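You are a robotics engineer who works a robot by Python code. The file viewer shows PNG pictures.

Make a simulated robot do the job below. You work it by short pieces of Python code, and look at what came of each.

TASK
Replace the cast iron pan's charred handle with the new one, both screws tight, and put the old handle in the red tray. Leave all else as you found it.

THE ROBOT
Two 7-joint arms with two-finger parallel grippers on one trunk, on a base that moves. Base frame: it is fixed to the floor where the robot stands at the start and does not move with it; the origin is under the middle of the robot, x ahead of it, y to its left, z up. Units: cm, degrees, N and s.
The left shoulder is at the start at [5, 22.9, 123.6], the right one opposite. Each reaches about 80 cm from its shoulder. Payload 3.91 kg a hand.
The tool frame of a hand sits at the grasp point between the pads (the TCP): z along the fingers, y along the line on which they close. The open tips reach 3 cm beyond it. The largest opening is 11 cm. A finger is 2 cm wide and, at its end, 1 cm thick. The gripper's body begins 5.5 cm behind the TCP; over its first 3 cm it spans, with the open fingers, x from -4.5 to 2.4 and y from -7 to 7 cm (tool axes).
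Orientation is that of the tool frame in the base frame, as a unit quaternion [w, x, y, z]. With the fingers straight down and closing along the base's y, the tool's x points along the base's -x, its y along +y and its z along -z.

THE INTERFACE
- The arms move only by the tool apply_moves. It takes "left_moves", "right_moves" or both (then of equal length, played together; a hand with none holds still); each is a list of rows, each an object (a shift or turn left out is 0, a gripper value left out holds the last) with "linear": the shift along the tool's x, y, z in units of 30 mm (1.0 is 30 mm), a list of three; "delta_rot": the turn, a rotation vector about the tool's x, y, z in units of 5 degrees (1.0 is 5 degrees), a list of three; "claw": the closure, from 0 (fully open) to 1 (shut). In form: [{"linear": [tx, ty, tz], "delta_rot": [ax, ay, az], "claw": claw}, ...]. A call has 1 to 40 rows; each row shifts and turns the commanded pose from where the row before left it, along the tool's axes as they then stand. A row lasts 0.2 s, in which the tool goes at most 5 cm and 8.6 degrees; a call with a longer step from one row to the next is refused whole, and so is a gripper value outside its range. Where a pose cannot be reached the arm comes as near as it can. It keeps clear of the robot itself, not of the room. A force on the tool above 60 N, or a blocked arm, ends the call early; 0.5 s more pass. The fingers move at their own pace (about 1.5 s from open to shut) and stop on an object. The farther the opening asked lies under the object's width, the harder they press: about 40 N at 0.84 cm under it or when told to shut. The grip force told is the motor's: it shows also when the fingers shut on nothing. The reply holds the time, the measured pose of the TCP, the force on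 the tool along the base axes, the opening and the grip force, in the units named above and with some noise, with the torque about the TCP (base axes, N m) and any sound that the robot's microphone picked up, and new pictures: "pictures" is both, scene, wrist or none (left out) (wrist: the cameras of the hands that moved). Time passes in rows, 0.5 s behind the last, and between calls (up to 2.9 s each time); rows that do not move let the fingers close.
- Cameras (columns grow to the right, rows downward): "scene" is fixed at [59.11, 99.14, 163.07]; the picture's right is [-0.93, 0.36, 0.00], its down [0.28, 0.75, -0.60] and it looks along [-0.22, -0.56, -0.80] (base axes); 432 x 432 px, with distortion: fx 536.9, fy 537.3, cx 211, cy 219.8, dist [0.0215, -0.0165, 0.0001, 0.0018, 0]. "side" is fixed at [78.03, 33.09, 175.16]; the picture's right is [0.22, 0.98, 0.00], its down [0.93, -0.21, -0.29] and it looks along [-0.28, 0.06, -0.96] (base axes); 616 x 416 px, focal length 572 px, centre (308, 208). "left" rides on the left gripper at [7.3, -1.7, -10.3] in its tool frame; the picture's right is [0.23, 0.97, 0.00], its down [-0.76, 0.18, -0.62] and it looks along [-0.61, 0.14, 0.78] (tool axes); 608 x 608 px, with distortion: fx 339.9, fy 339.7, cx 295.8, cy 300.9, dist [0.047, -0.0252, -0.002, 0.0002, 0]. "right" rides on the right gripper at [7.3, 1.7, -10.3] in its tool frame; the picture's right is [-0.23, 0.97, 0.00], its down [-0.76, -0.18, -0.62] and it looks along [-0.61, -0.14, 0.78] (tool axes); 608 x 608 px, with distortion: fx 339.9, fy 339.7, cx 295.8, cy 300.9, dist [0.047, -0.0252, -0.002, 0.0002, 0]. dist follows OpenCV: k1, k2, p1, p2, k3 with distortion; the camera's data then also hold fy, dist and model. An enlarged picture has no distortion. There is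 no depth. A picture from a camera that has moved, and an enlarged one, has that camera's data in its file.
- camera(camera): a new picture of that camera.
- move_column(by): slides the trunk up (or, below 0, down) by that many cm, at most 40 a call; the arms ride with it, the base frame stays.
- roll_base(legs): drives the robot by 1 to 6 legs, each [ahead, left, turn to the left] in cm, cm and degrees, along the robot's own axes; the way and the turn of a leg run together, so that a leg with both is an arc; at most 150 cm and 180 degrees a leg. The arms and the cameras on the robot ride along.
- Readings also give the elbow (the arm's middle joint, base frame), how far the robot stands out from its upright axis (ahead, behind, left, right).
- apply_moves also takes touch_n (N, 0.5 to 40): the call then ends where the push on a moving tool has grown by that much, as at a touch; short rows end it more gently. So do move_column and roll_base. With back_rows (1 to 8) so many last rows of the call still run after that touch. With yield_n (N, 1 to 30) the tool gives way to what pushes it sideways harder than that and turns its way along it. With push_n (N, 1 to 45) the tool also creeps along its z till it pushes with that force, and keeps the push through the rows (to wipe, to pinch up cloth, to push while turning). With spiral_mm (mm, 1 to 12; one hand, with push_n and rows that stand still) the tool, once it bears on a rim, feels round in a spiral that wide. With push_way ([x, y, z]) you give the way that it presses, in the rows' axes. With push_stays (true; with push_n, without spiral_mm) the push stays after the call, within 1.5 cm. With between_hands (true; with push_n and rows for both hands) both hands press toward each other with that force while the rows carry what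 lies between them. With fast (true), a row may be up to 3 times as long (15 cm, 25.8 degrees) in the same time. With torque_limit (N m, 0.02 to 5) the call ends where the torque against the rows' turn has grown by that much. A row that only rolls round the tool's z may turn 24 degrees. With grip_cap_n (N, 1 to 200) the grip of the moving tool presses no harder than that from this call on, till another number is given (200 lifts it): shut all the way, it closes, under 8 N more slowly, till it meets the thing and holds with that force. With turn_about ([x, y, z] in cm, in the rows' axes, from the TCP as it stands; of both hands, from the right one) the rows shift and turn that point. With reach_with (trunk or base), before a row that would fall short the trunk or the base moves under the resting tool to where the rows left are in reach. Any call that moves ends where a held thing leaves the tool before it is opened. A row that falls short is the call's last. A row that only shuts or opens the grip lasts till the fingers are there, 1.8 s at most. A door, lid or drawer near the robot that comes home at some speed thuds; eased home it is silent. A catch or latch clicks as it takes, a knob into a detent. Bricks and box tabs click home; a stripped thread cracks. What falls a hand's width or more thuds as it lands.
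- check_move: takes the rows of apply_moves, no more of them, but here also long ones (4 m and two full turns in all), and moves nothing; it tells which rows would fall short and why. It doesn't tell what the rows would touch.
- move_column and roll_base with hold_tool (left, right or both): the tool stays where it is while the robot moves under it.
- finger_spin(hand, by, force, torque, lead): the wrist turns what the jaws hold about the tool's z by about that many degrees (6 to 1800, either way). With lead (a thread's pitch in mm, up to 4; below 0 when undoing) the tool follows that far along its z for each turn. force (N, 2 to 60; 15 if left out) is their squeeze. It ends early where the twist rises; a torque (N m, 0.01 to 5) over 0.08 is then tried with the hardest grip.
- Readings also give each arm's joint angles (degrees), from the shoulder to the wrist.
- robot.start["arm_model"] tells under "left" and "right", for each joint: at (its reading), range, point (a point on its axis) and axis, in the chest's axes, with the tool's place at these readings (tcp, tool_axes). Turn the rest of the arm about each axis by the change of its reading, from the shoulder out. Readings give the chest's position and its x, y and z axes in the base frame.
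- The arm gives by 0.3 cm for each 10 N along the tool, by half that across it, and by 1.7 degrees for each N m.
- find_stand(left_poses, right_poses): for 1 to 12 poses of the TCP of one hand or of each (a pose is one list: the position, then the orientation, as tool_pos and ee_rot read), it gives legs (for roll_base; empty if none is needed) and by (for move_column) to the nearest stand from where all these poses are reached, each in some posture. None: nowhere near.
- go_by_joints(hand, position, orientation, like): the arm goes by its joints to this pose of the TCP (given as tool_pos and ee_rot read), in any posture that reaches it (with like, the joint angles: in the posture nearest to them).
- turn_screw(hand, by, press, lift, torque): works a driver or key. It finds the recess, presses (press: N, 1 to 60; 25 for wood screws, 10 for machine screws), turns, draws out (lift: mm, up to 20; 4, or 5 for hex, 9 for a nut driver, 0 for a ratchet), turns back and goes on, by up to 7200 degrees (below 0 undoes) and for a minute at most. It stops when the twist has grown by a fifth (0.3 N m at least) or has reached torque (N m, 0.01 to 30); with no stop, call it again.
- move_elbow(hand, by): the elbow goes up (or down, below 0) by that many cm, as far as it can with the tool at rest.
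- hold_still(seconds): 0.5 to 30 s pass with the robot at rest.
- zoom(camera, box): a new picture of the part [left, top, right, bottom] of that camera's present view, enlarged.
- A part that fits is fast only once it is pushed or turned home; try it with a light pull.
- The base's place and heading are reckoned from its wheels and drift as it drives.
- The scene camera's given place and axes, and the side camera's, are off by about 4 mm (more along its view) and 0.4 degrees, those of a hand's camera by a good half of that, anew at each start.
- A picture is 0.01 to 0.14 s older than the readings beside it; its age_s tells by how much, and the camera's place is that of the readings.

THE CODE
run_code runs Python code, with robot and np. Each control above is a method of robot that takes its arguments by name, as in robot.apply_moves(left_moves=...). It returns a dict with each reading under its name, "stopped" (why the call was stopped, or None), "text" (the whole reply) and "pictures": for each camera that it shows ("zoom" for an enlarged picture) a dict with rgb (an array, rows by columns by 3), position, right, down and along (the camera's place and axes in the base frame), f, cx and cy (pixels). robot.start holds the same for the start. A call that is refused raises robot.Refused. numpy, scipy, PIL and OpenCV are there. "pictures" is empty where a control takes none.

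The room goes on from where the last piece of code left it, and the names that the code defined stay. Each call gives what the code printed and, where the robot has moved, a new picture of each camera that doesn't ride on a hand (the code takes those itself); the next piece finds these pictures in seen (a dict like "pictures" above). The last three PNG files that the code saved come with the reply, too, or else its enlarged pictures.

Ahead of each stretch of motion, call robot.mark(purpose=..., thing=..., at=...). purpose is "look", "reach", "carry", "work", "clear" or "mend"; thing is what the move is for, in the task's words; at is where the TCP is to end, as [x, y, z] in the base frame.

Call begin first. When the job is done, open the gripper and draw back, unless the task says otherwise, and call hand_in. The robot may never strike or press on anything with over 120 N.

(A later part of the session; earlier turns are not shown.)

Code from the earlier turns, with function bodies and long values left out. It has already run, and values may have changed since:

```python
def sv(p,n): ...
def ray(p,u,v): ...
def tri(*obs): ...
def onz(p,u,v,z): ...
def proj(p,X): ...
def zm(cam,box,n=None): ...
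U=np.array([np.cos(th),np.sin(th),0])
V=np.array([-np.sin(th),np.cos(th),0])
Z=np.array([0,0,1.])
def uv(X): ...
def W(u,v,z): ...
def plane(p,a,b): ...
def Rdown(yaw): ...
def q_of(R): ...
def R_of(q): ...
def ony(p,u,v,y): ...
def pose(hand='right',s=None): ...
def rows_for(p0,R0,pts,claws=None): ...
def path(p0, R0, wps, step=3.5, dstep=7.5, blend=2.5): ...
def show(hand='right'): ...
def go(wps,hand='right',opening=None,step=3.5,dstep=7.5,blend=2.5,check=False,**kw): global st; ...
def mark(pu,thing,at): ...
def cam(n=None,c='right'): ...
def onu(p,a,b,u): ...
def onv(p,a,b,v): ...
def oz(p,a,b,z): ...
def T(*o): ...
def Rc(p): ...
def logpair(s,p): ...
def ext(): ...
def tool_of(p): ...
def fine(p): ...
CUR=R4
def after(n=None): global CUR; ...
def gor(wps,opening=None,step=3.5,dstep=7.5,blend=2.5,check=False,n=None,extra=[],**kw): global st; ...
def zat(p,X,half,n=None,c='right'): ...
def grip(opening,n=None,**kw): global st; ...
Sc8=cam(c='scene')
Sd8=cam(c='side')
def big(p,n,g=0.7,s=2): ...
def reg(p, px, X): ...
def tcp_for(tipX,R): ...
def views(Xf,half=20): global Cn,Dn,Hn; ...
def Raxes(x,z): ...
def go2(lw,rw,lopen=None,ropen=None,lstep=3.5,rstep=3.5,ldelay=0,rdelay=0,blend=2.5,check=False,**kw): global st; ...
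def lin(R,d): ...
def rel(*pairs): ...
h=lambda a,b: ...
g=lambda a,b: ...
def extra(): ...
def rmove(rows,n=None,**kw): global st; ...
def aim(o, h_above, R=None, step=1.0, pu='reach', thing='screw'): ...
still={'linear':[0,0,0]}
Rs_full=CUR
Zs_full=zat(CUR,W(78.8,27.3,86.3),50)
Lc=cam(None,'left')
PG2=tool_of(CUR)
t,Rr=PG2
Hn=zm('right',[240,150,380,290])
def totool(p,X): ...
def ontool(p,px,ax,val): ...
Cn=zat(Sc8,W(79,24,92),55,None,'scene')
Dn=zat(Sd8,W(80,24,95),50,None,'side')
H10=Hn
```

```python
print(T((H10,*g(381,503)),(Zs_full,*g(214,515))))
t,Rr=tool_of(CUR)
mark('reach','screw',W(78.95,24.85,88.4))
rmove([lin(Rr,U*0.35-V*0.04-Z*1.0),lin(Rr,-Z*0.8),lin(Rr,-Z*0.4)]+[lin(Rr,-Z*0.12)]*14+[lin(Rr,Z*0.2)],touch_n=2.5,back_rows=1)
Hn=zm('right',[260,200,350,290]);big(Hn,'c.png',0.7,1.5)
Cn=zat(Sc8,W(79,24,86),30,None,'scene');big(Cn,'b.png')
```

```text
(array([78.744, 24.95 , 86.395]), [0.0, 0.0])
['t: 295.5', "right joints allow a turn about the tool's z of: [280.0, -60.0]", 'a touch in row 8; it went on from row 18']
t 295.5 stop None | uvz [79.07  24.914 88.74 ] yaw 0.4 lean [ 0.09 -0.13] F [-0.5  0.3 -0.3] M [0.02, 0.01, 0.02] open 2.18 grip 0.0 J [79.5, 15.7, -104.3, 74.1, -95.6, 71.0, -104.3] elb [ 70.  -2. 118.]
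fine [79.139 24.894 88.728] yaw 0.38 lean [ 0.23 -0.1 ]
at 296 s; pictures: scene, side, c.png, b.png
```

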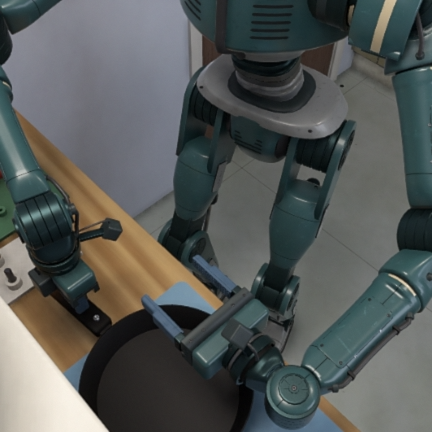

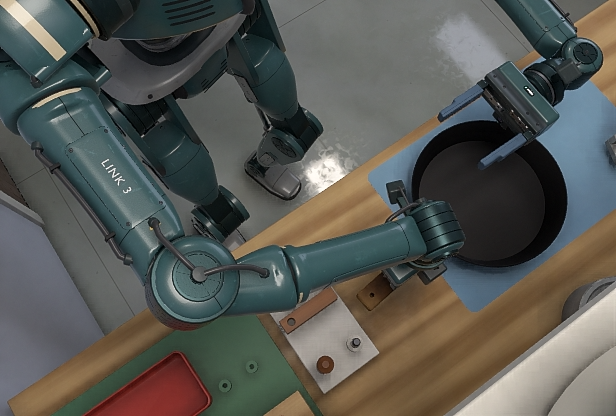

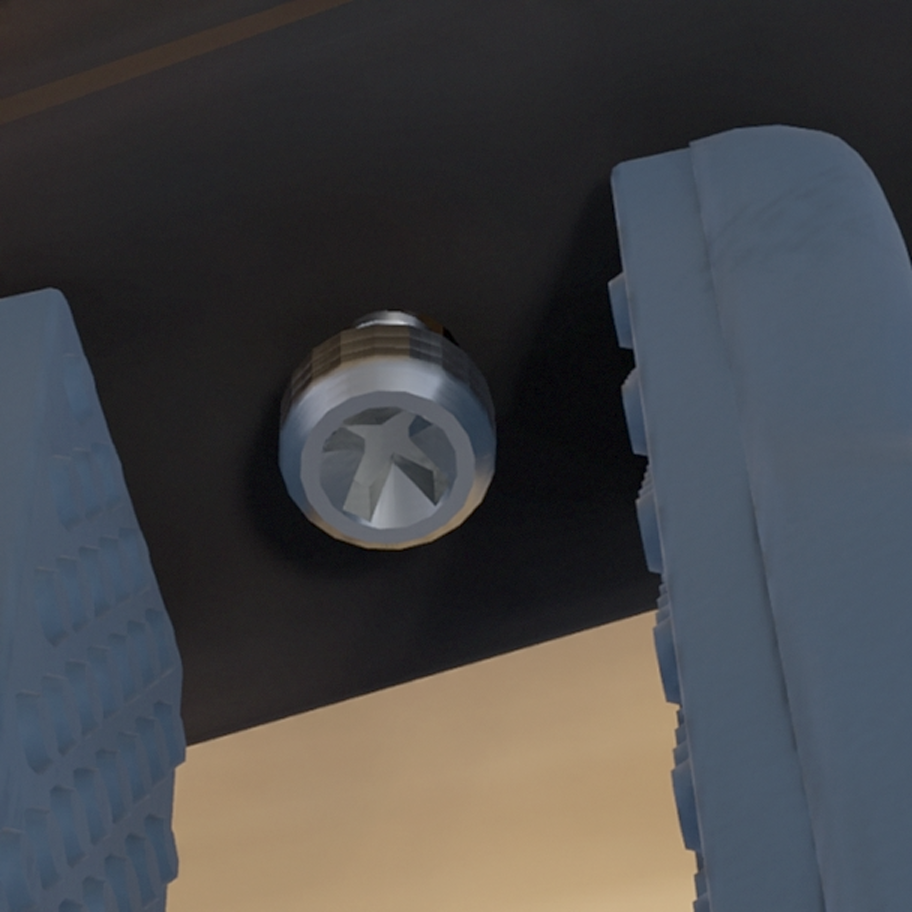

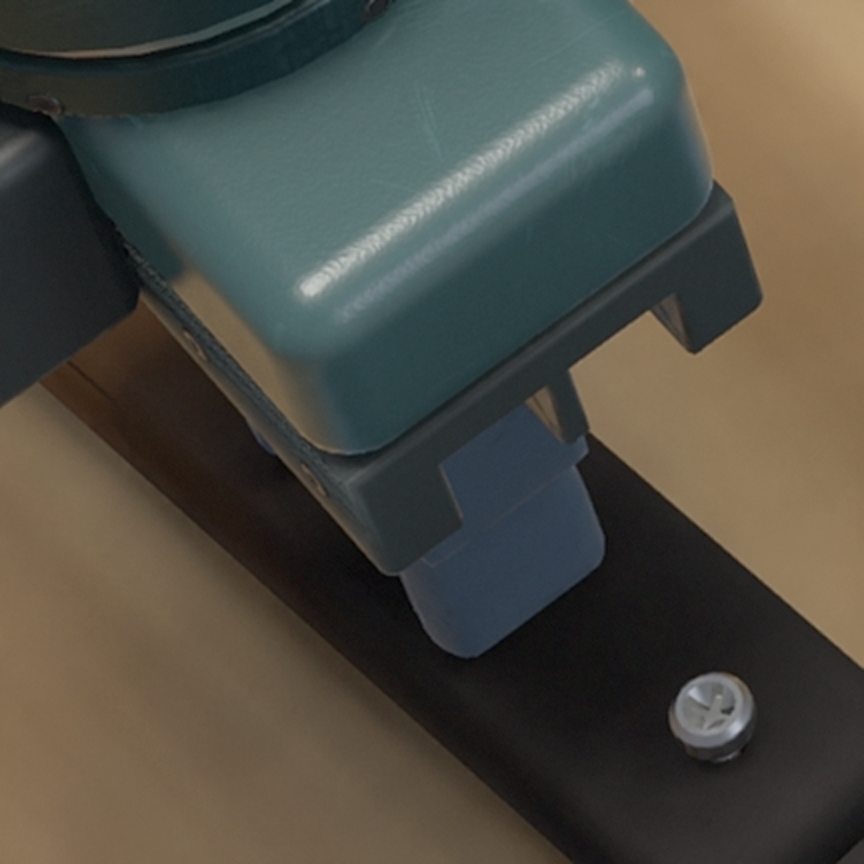

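```python
print(ontool(Hn,g(388,466),2,2.35))
def hz(n='c.png',box=[260,190,350,280]):
    global Hn
    Hn=zm('right',box);big(Hn,n,0.7,1.5);return Hn
mark('reach','screw',tool_of(CUR)[0])
grip(0,grip_cap_n=20);PK2=tool_of(CUR);hz('a.png')
Rr=PK2[1]
mark('carry','screw',PK2[0]+Z*3)
rmove([lin(Rr,Z*d) for d in (0.15,0.2,0.25,0.3,0.4,0.7,1.0)],touch_n=6);hz()
```

```text
[0.279 0.17  2.35 ]
t 296.7 stop None | uvz [79.08 24.91 88.75] yaw 0.4 lean [ 0.09 -0.13] F [-0.   0.4 -0.4] M [-0.01, -0.01, 0.01] open 0.8 grip 25.7 J [79.5, 15.7, -104.2, 74.1, -95.6, 71.0, -104.3] elb [ 70.  -2. 118.]
fine [79.145 24.89  88.738] yaw 0.36 lean [ 0.22 -0.09]
['t: 298.8', "right joints allow a turn about the tool's z of: [280.0, -60.0]"]
t 298.8 stop None | uvz [79.072 24.892 91.7  ] yaw 0.4 lean [ 0.09 -0.13] F [0.  0.9 0. ] M [-0.01, 0.0, 0.0] open 0.8 grip 26.2 J [82.4, 16.9, -102.9, 77.1, -94.1, 73.7, -103.3] elb [ 71.  -3. 119.]
fine [79.087 24.853 91.746] yaw 0.34 lean [ 0.08 -0.  ]
at 299 s; pictures: scene, side, a.png, c.png
```

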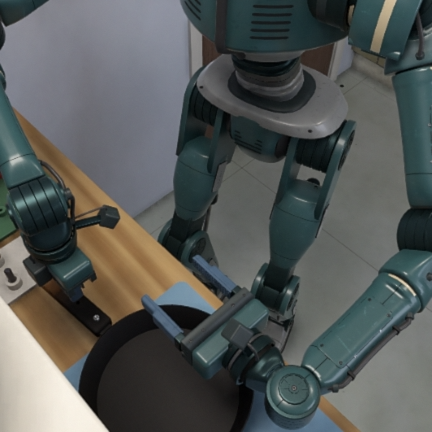

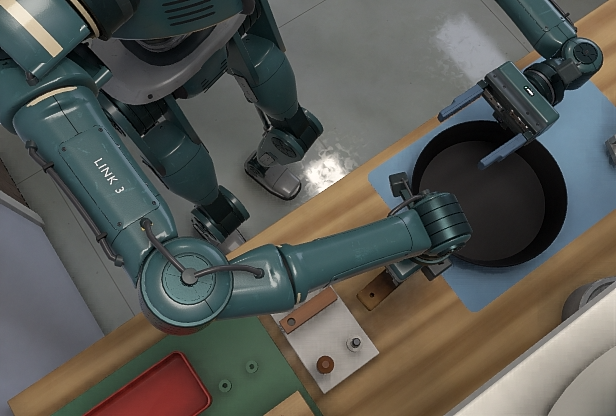

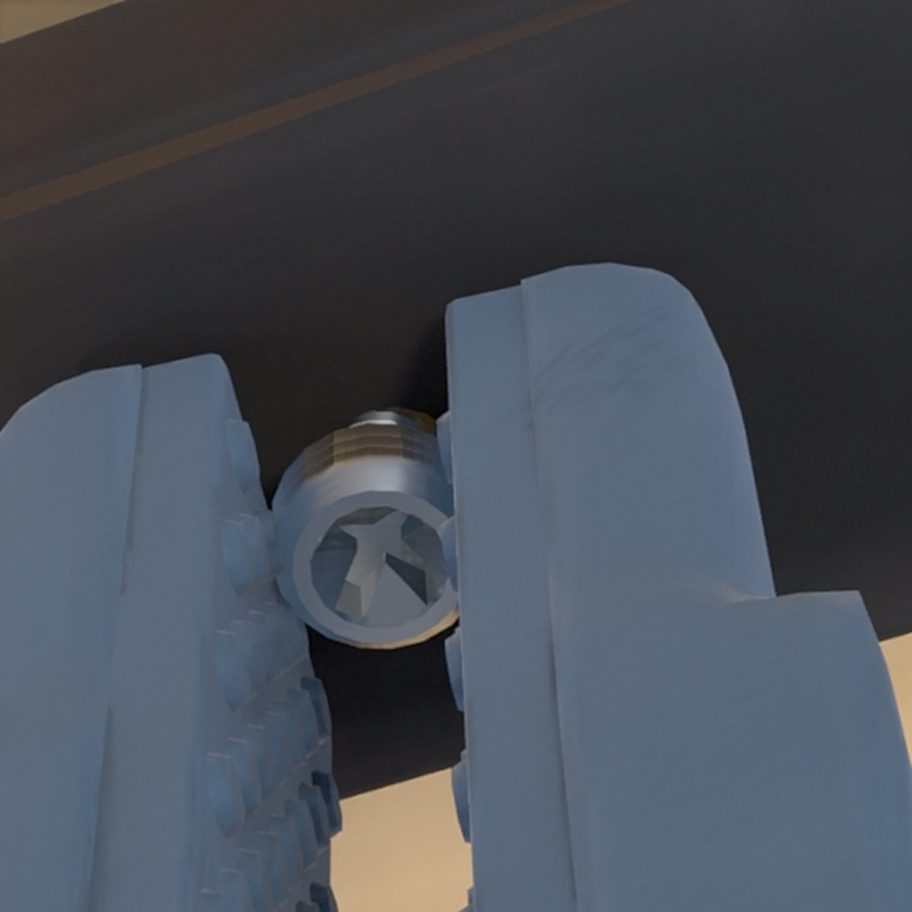

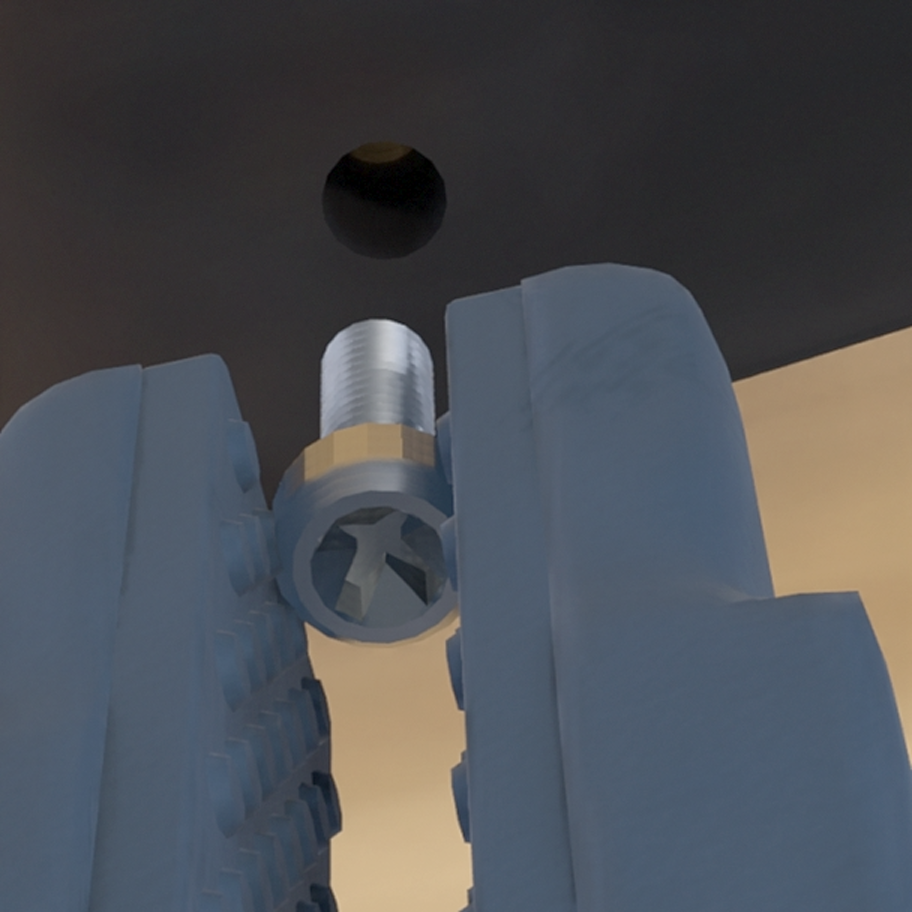

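```python
hd=ontool(Hn,g(378,566),2,2.35);ST=ontool(Hn,g(377,372),0,hd[0]);print(hd,ST,'hole',oz(Hn,*g(384,200),85.5))
Hold2=Hn;Dold=zm('side',[340,222,458,302])
ring2=W(77.66,-8.68,82.05);ring1=W(77.66,-3.65,82.05)
Rr=Rdown(0.3);tg=ring2+Z*0.7-Rr.apply(ST)
mark('carry','screw',tg)
gor([(W(77.9,-3,91.5),Rr),(tg+Z*2,Rr),(tg,Rr)],blend=1.5);hz()
Dn=zat(Sd8,W(77.7,-9,83),25,None,'side');big(Dn,'b.png')
Lc=cam(None,'left');Ln=zat(Lc,W(78.2,-8.7,82.5),25,None,'left');big(Ln,'a.png',0.7,1.5)
```

```text
[0.288 0.128 2.35 ] [0.288 0.13  4.137] hole [78.905 25.003 85.5  ]
t 301.4 stop None | uvz [78.005 -8.77  86.97 ] yaw 0.4 lean [ 0.09 -0.13] F [-0.4 -0.4 -0.2] M [-0.04, -0.01, 0.01] open 0.8 grip 25.6 J [79.8, 68.6, -110.6, 100.0, -100.0, 61.2, -130.3] elb [ 59. -27. 121.]
fine [77.961 -8.715 86.811] yaw 0.44 lean [ 0.08 -0.05]
at 301 s; pictures: scene, side, c.png, b.png, a.png
```

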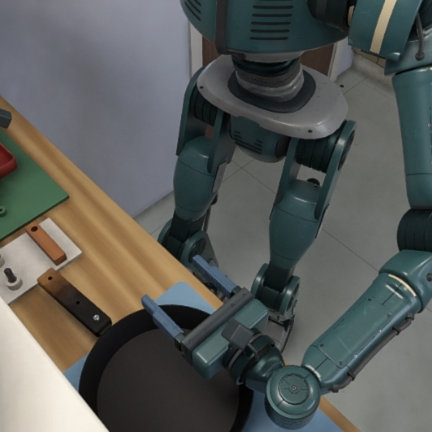

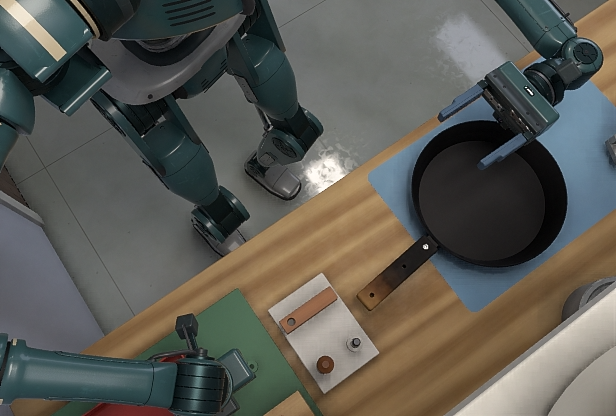

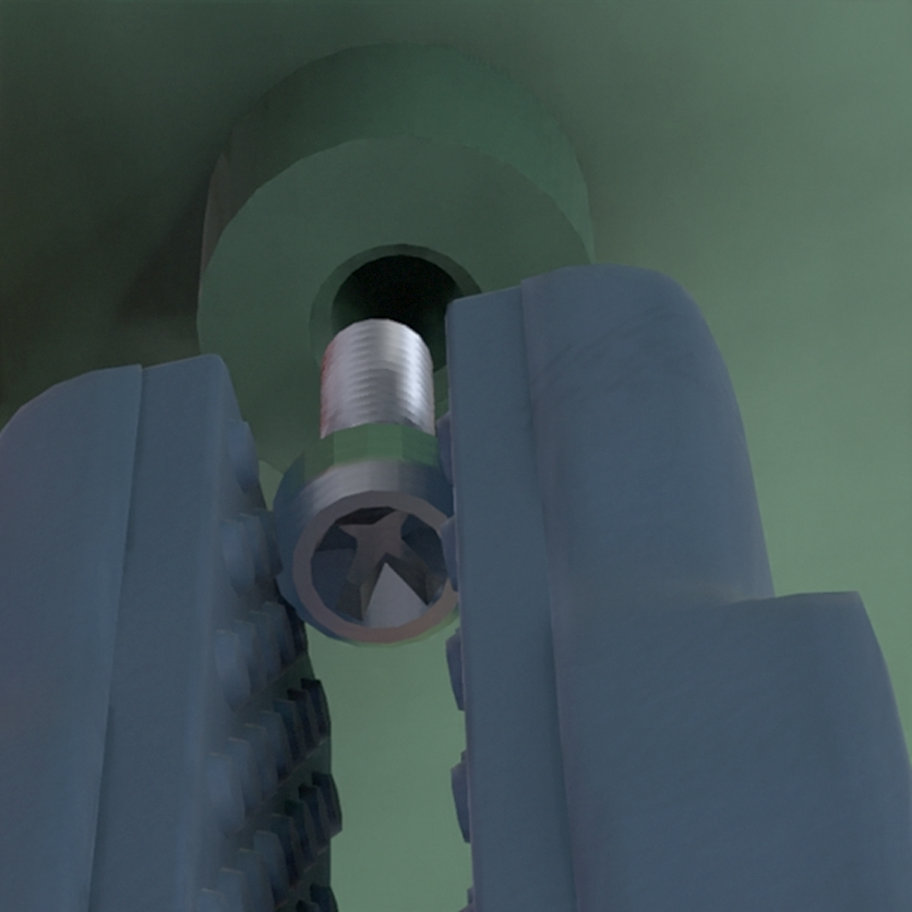

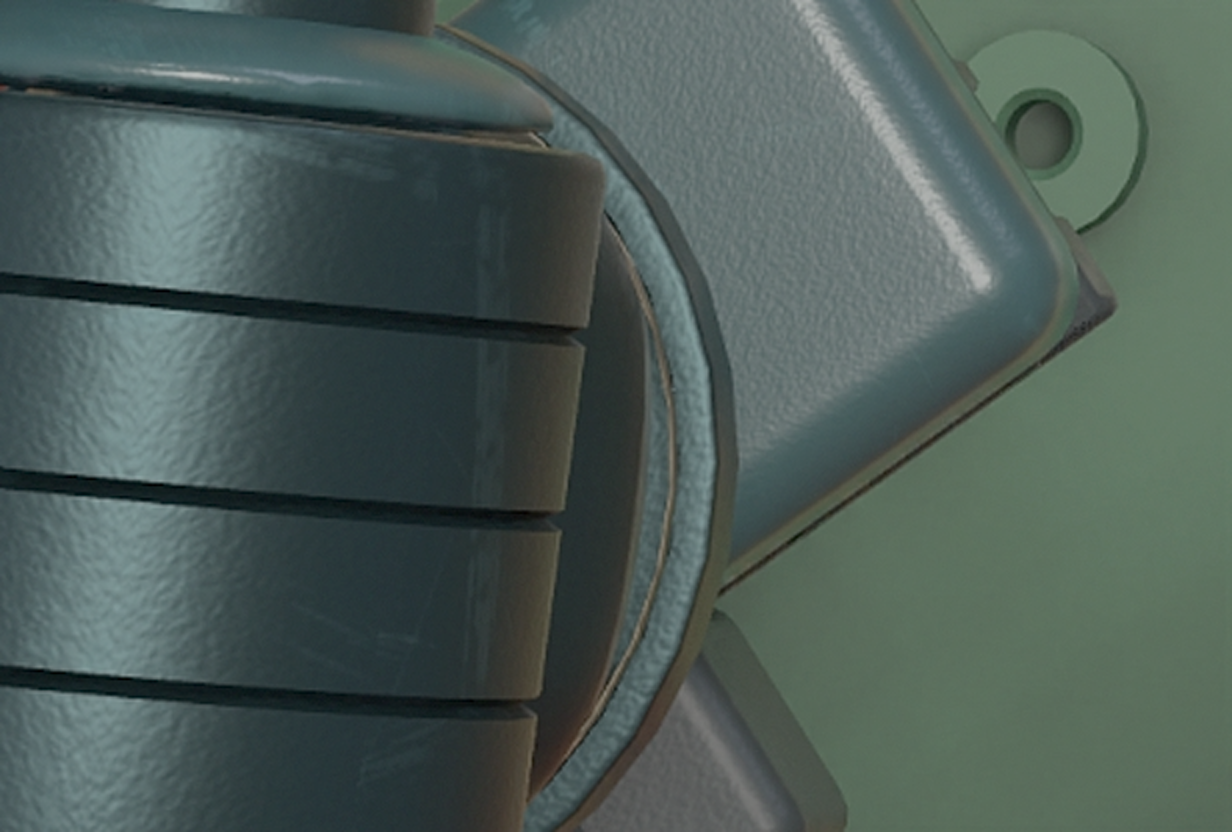

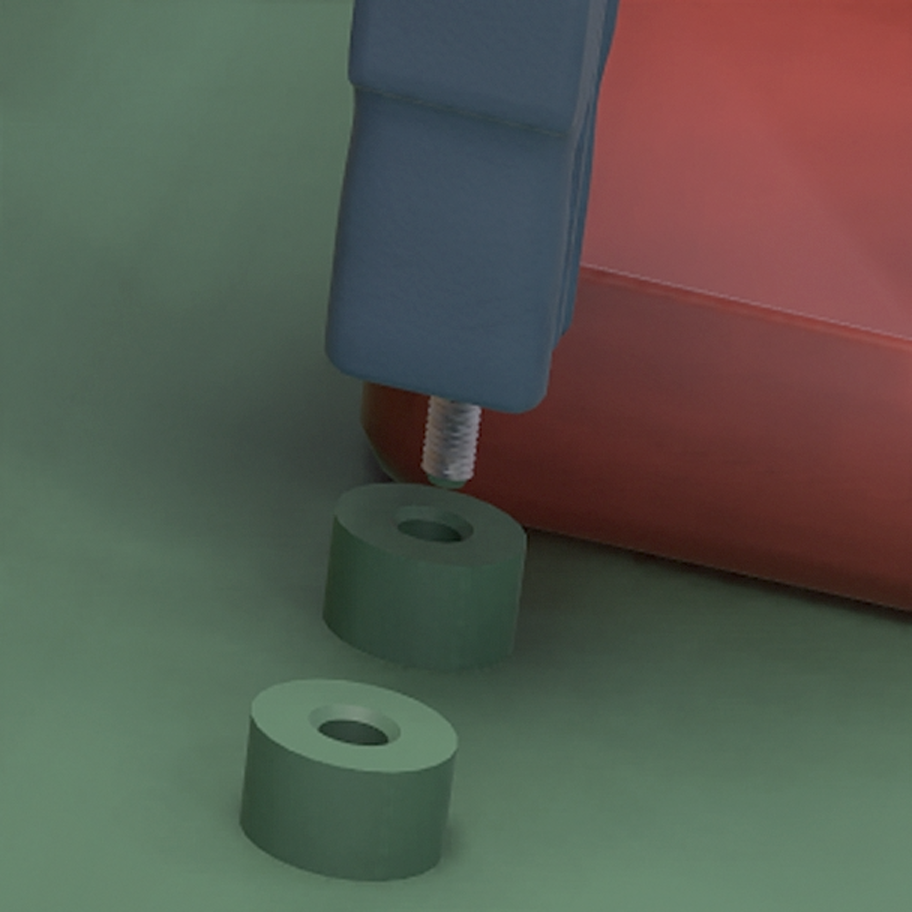

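```python
def relHL(hr,hp,lr,lp,z):
    Xh=onz(Hn,*g(*hr),z);o,d=ray(Ln,*g(*lr));Xl=o+d*((Xh-o)@d)
    return rel((Hn,g(*hr),g(*hp),Xh),(Ln,g(*lr),g(*lp),Xl))
o1=relHL((398,322),(377,372),(435,524),(448,481),82.05);print(o1)
Rr=tool_of(CUR)[1];d=-W(o1[0][0],o1[0][1],0)
mark('carry','screw',tool_of(CUR)[0]+d-Z*1.7)
rmove([lin(Rr,d-Z*0.1)]+[lin(Rr,-Z*0.13)]*14,touch_n=2.5);hz()
Ln=zat(Lc,W(78.2,-8.7,82.5),25,None,'left');big(Ln,'a.png',0.7,1.5)
```

```text
(array([-0.03 , -0.101,  0.442]), [0.042, 0.042])
['t: 304.6', "right joints allow a turn about the tool's z of: [300.0, -40.0]", "stopped in row 14 (right hand): the force on the tool changed by as much as was asked; the commanded pose now lies on the row's line, as far along as the tool got"]
t 304.6 stop stopped in row 14 (right hand): the force on the tool changed by as much as was asked; the commanded pose now lies on the row's line, as far along as the tool got | uvz [78.133 -8.746 85.38 ] yaw 0.4 lean [ 0.09 -0.13] F [ 0.4  0.  -0.1] M [-0.01, -0.02, -0.02] open 0.8 grip 25.6 J [77.8, 67.1, -110.8, 98.0, -100.6, 59.2, -130.2] elb [ 60. -27. 120.]
fine [77.985 -8.742 85.308] yaw 0.41 lean [ 0.11 -0.08]
at 305 s; pictures: scene, side, c.png, a.png
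```

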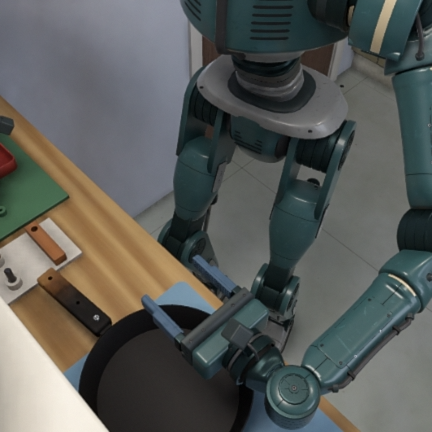

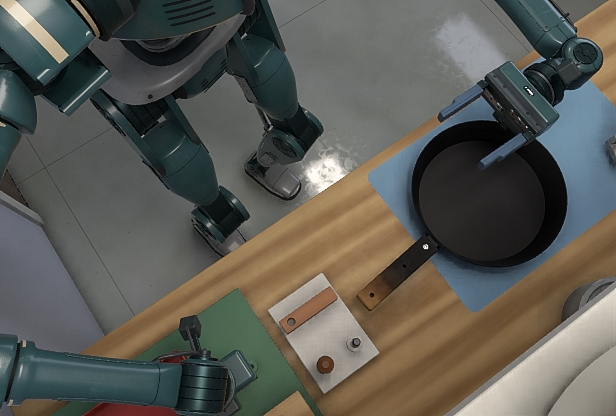

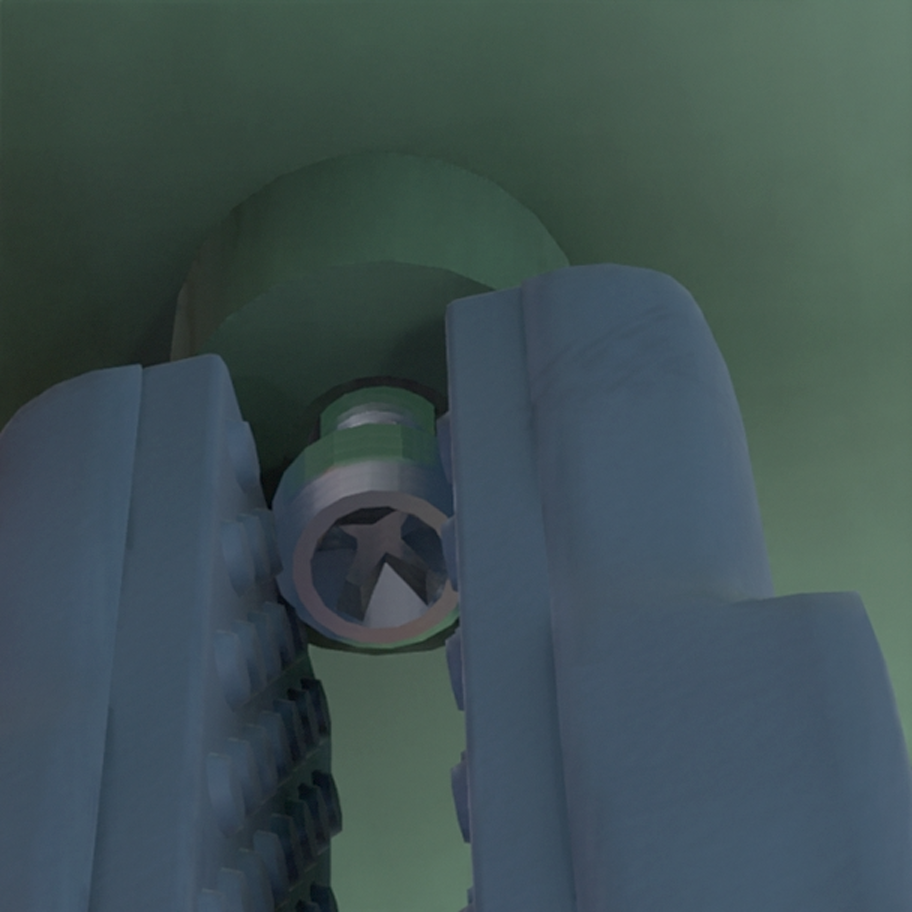

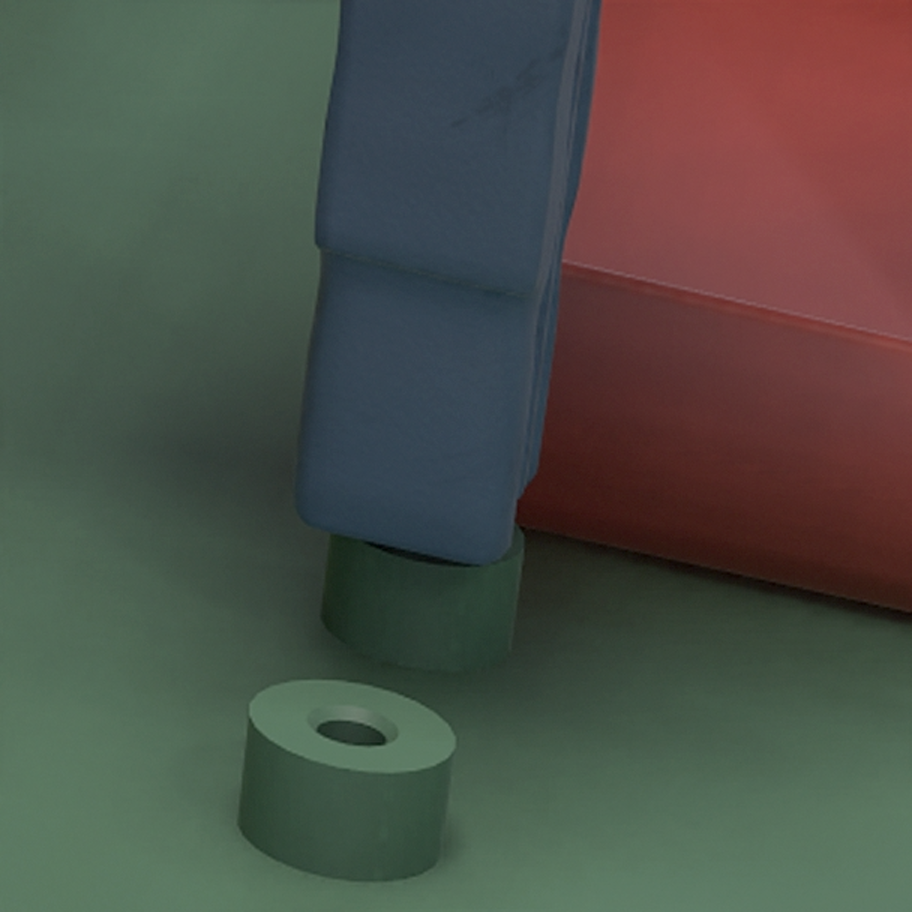

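```python
PS2=tool_of(CUR);t,Rr=PS2
mark('clear','screw',t+Z*5)
grip(1.8)
mark('reach','screw',W(78.45,29.5,88.75))
gor([(t+Z*5,Rr),(W(78.1,2,92),Rr),(W(78.45,28.5,92),Rr),(W(78.45,29.5,89.8),Rr)],blend=1.8);hz()
Cn=zat(Sc8,W(78.6,29,86),30,None,'scene');big(Cn,'b.png');Dn=zat(Sd8,W(77.7,-7,82),22,None,'side');big(Dn,'a.png')
```

```text
t 305.2 stop None | uvz [78.129 -8.755 85.37 ] yaw 0.4 lean [ 0.09 -0.13] F [-0.   0.4 -0.1] M [-0.01, 0.01, -0.01] open 1.8 grip 0.0 J [77.8, 67.1, -110.8, 98.0, -100.6, 59.2, -130.2] elb [ 60. -27. 120.]
fine [77.99  -8.741 85.3  ] yaw 0.41 lean [ 0.11 -0.08]
t 308.3 stop None | uvz [78.676 29.463 89.63 ] yaw 0.4 lean [ 0.07 -0.25] F [-0.7 -1.   0.4] M [-0.02, 0.03, 0.02] open 1.8 grip 0.1 J [78.7, 7.8, -101.2, 66.3, -95.5, 74.2, -104.5] elb [ 70.   2. 117.]
fine [78.609 29.502 89.548] yaw 0.33 lean [-0.03 -0.2 ]
at 308 s; pictures: scene, side, c.png, b.png, a.png
```

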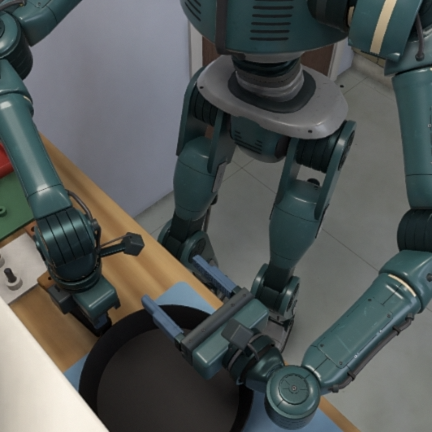

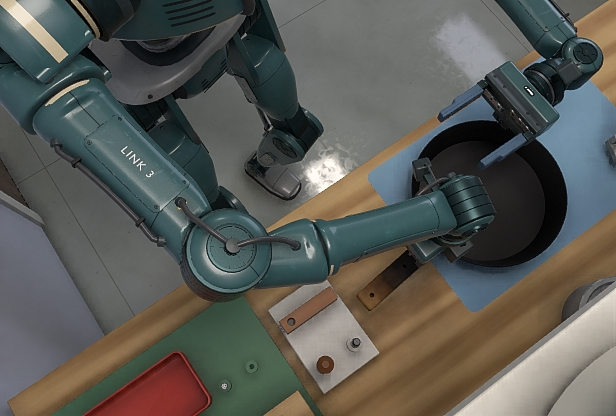

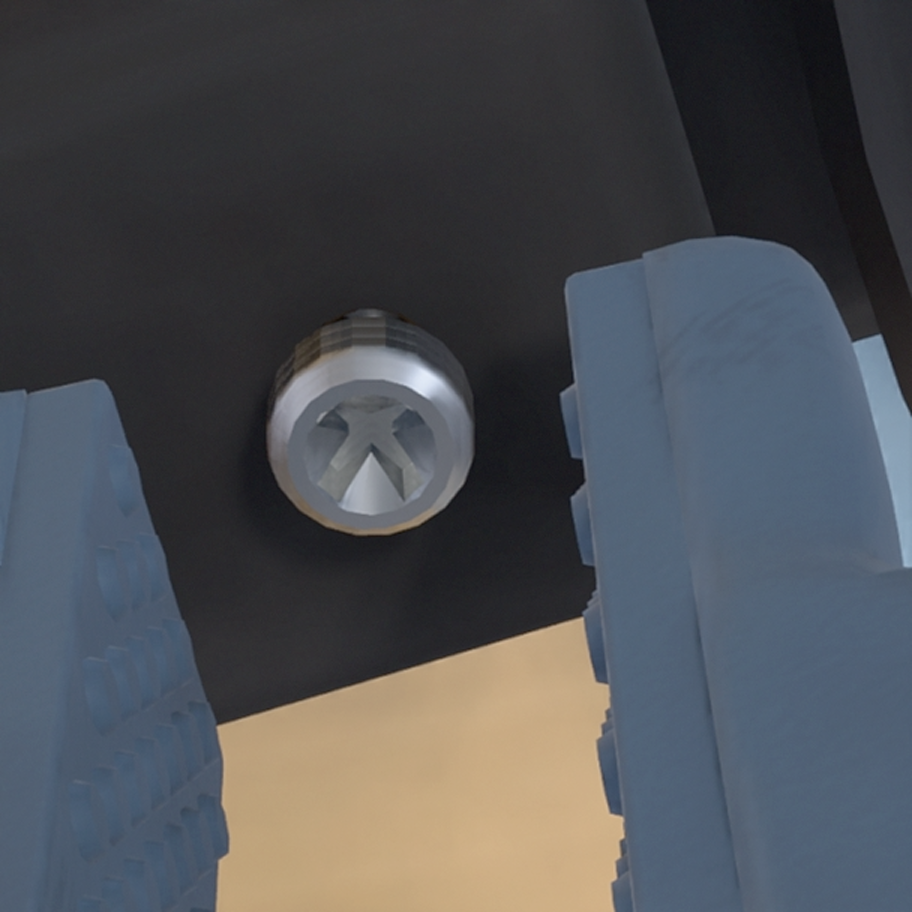

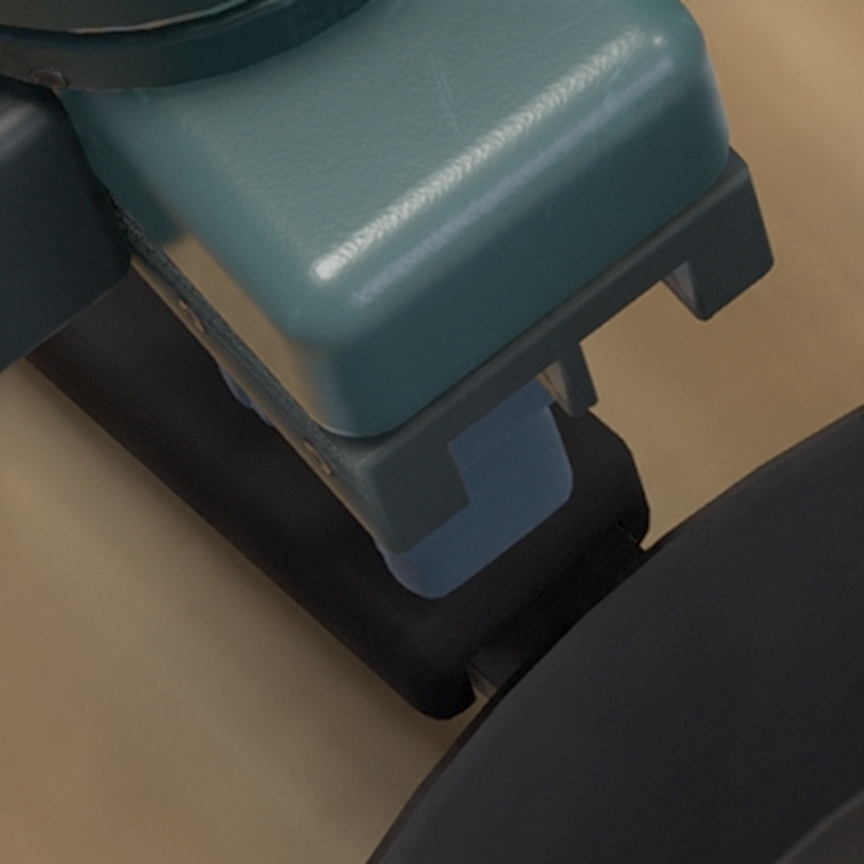

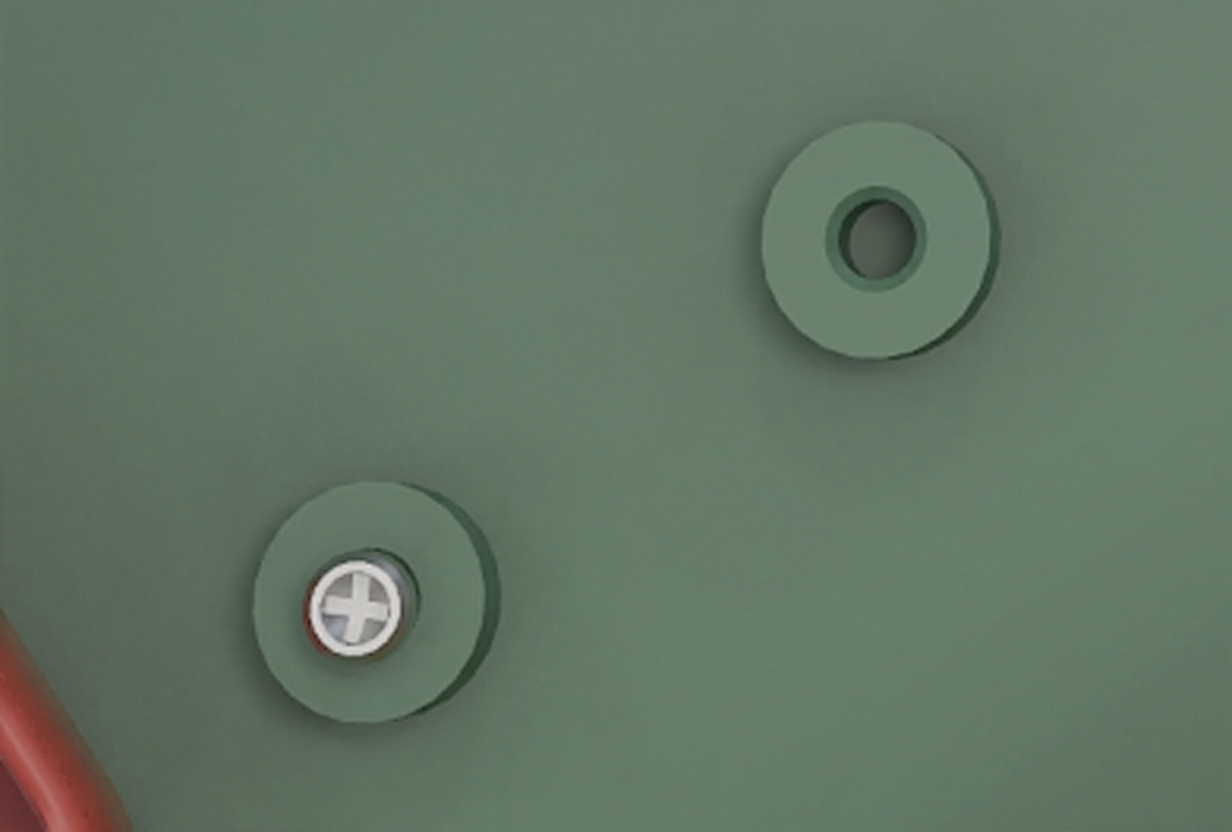

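```python
t,Rr=tool_of(CUR);q=ontool(Hn,g(370,455),2,3.28);print(q)
mark('reach','screw',t-Z*0.85)
d=Rr.apply([q[0]-0.15,q[1]-0.125,0])
rmove([lin(Rr,d-Z*0.45),lin(Rr,-Z*0.4),still,{'claw':1.0}]);PK1=tool_of(CUR);hz('a.png')
mark('carry','screw',PK1[0]+Z*3)
rmove([lin(Rr,Z*d) for d in (0.12,0.12,0.15,0.2,0.3,0.4,0.7,1.0)],touch_n=5);hz()
```

```text
[0.338 0.108 3.28 ]
['t: 310.2', "right joints allow a turn about the tool's z of: [280.0, -60.0]"]
t 310.2 stop None | uvz [78.468 29.536 88.95 ] yaw 0.4 lean [ 0.09 -0.13] F [0.4 0.  0.6] M [0.04, 0.01, 0.01] open 0.81 grip 29.3 J [78.0, 7.8, -101.6, 66.4, -96.1, 73.3, -104.1] elb [ 69.   2. 117.]
fine [78.424 29.438 88.791] yaw 0.36 lean [ 0.14 -0.12]
['t: 312.4', "right joints allow a turn about the tool's z of: [270.0, -60.0]"]
t 312.4 stop None | uvz [78.31  29.546 91.9  ] yaw 0.4 lean [ 0.09 -0.13] F [-0.3  0.3  0.7] M [-0.03, 0.01, 0.0] open 0.8 grip 29.3 J [80.9, 9.0, -100.3, 69.6, -94.7, 76.1, -102.9] elb [ 70.   2. 118.]
fine [78.418 29.547 91.89 ] yaw 0.44 lean [ 0.13 -0.12]
at 312 s; pictures: scene, side, a.png, c.png
```

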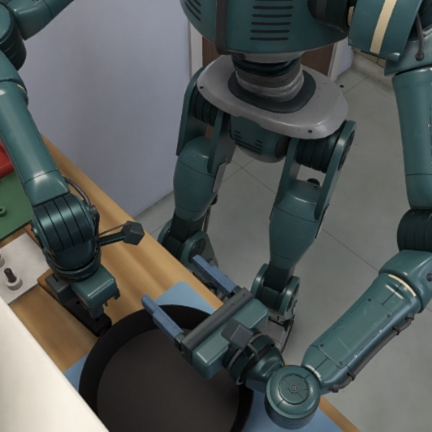

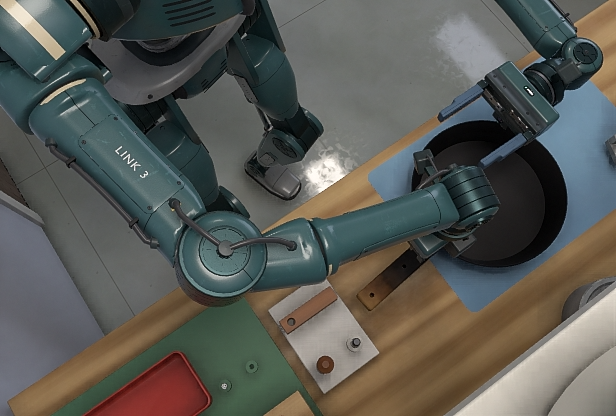

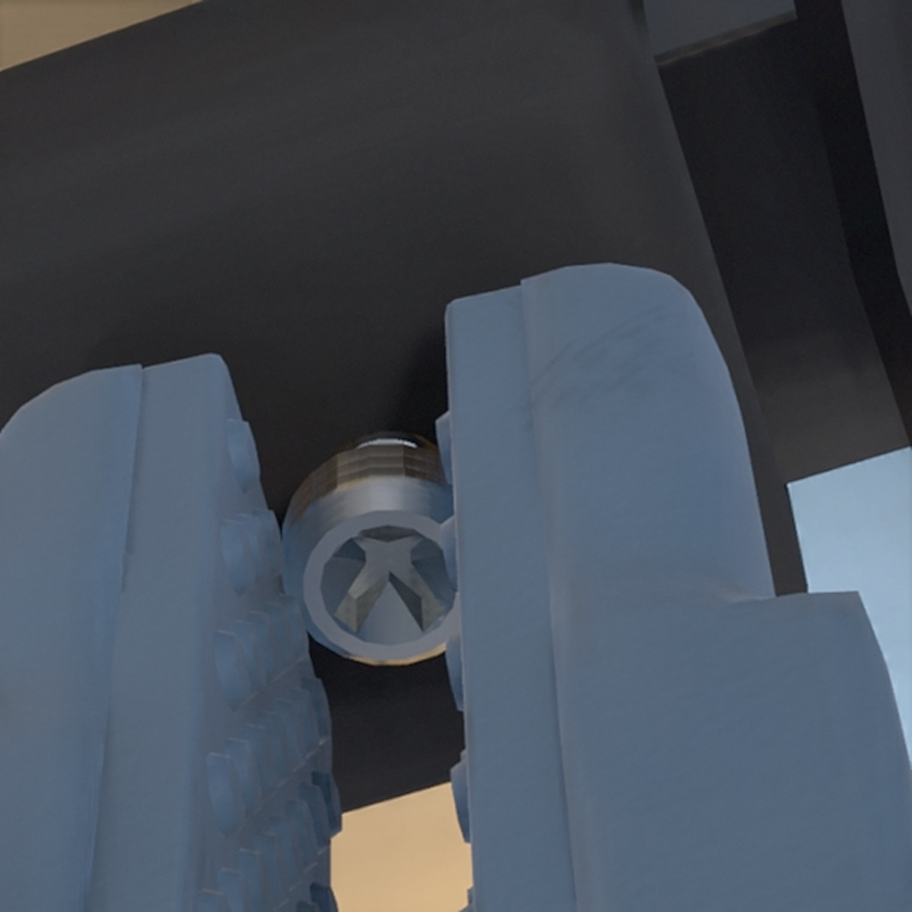

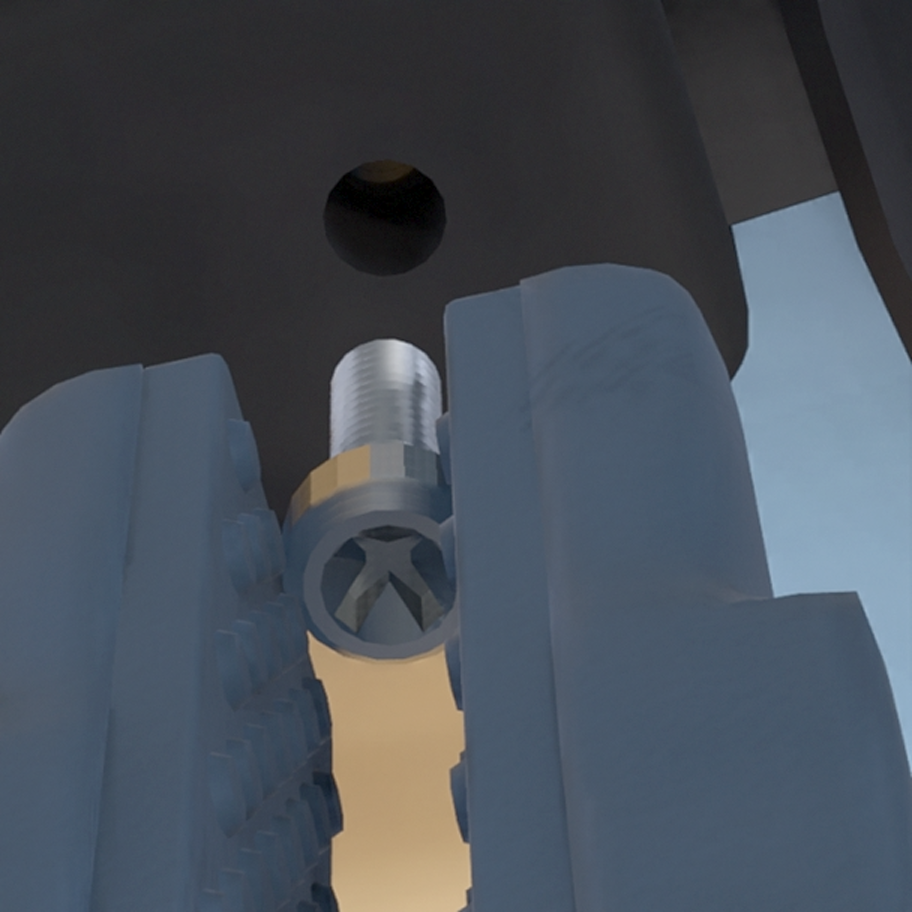

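```python
hd=ontool(Hn,g(387,585),2,2.48);ST1=ontool(Hn,g(386,392),0,hd[0]);print(hd,ST1,'hole',oz(Hn,*g(385,217),85.5))
Hold1=Hn
tg=PS2[0]+V*5.03+PS2[1].apply(ST-ST1)+Z*1.65;Rr=PS2[1]
mark('carry','screw',tg)
t,_=tool_of(CUR)
gor([(W(77.9,1,91.5),Rr),(tg+Z*2,Rr),(tg,Rr)],blend=1.5);hz()
Lc=cam(None,'left');Ln=zat(Lc,W(78.2,-4.7,82.5),25,None,'left');big(Ln,'a.png',0.7,1.5)
OLD_C=zm('scene',[30,250,130,350]);OLD_D=zm('side',[340,228,467,314]);OLD_C1=zat(Sc8,W(78.8,27.5,85),20,None,'scene');OLD_D1=zat(Sd8,W(78.8,27.5,85),24,None,'side');big(OLD_D,'b.png')
```

```text
[0.136 0.131 2.48 ] [0.136 0.137 4.261] hole [78.379 29.658 85.5  ]
t 315.1 stop None | uvz [77.534 -3.715 87.03 ] yaw 0.4 lean [ 0.11 -0.02] F [-0.6 -0.1 -0.2] M [-0.01, -0.02, 0.02] open 0.8 grip 28.6 J [80.0, 62.6, -110.0, 101.9, -101.7, 62.8, -122.0] elb [ 62. -25. 120.]
fine [77.569 -3.749 87.112] yaw 0.47 lean [0.11 0.04]
at 315 s; pictures: scene, side, c.png, a.png, b.png
```

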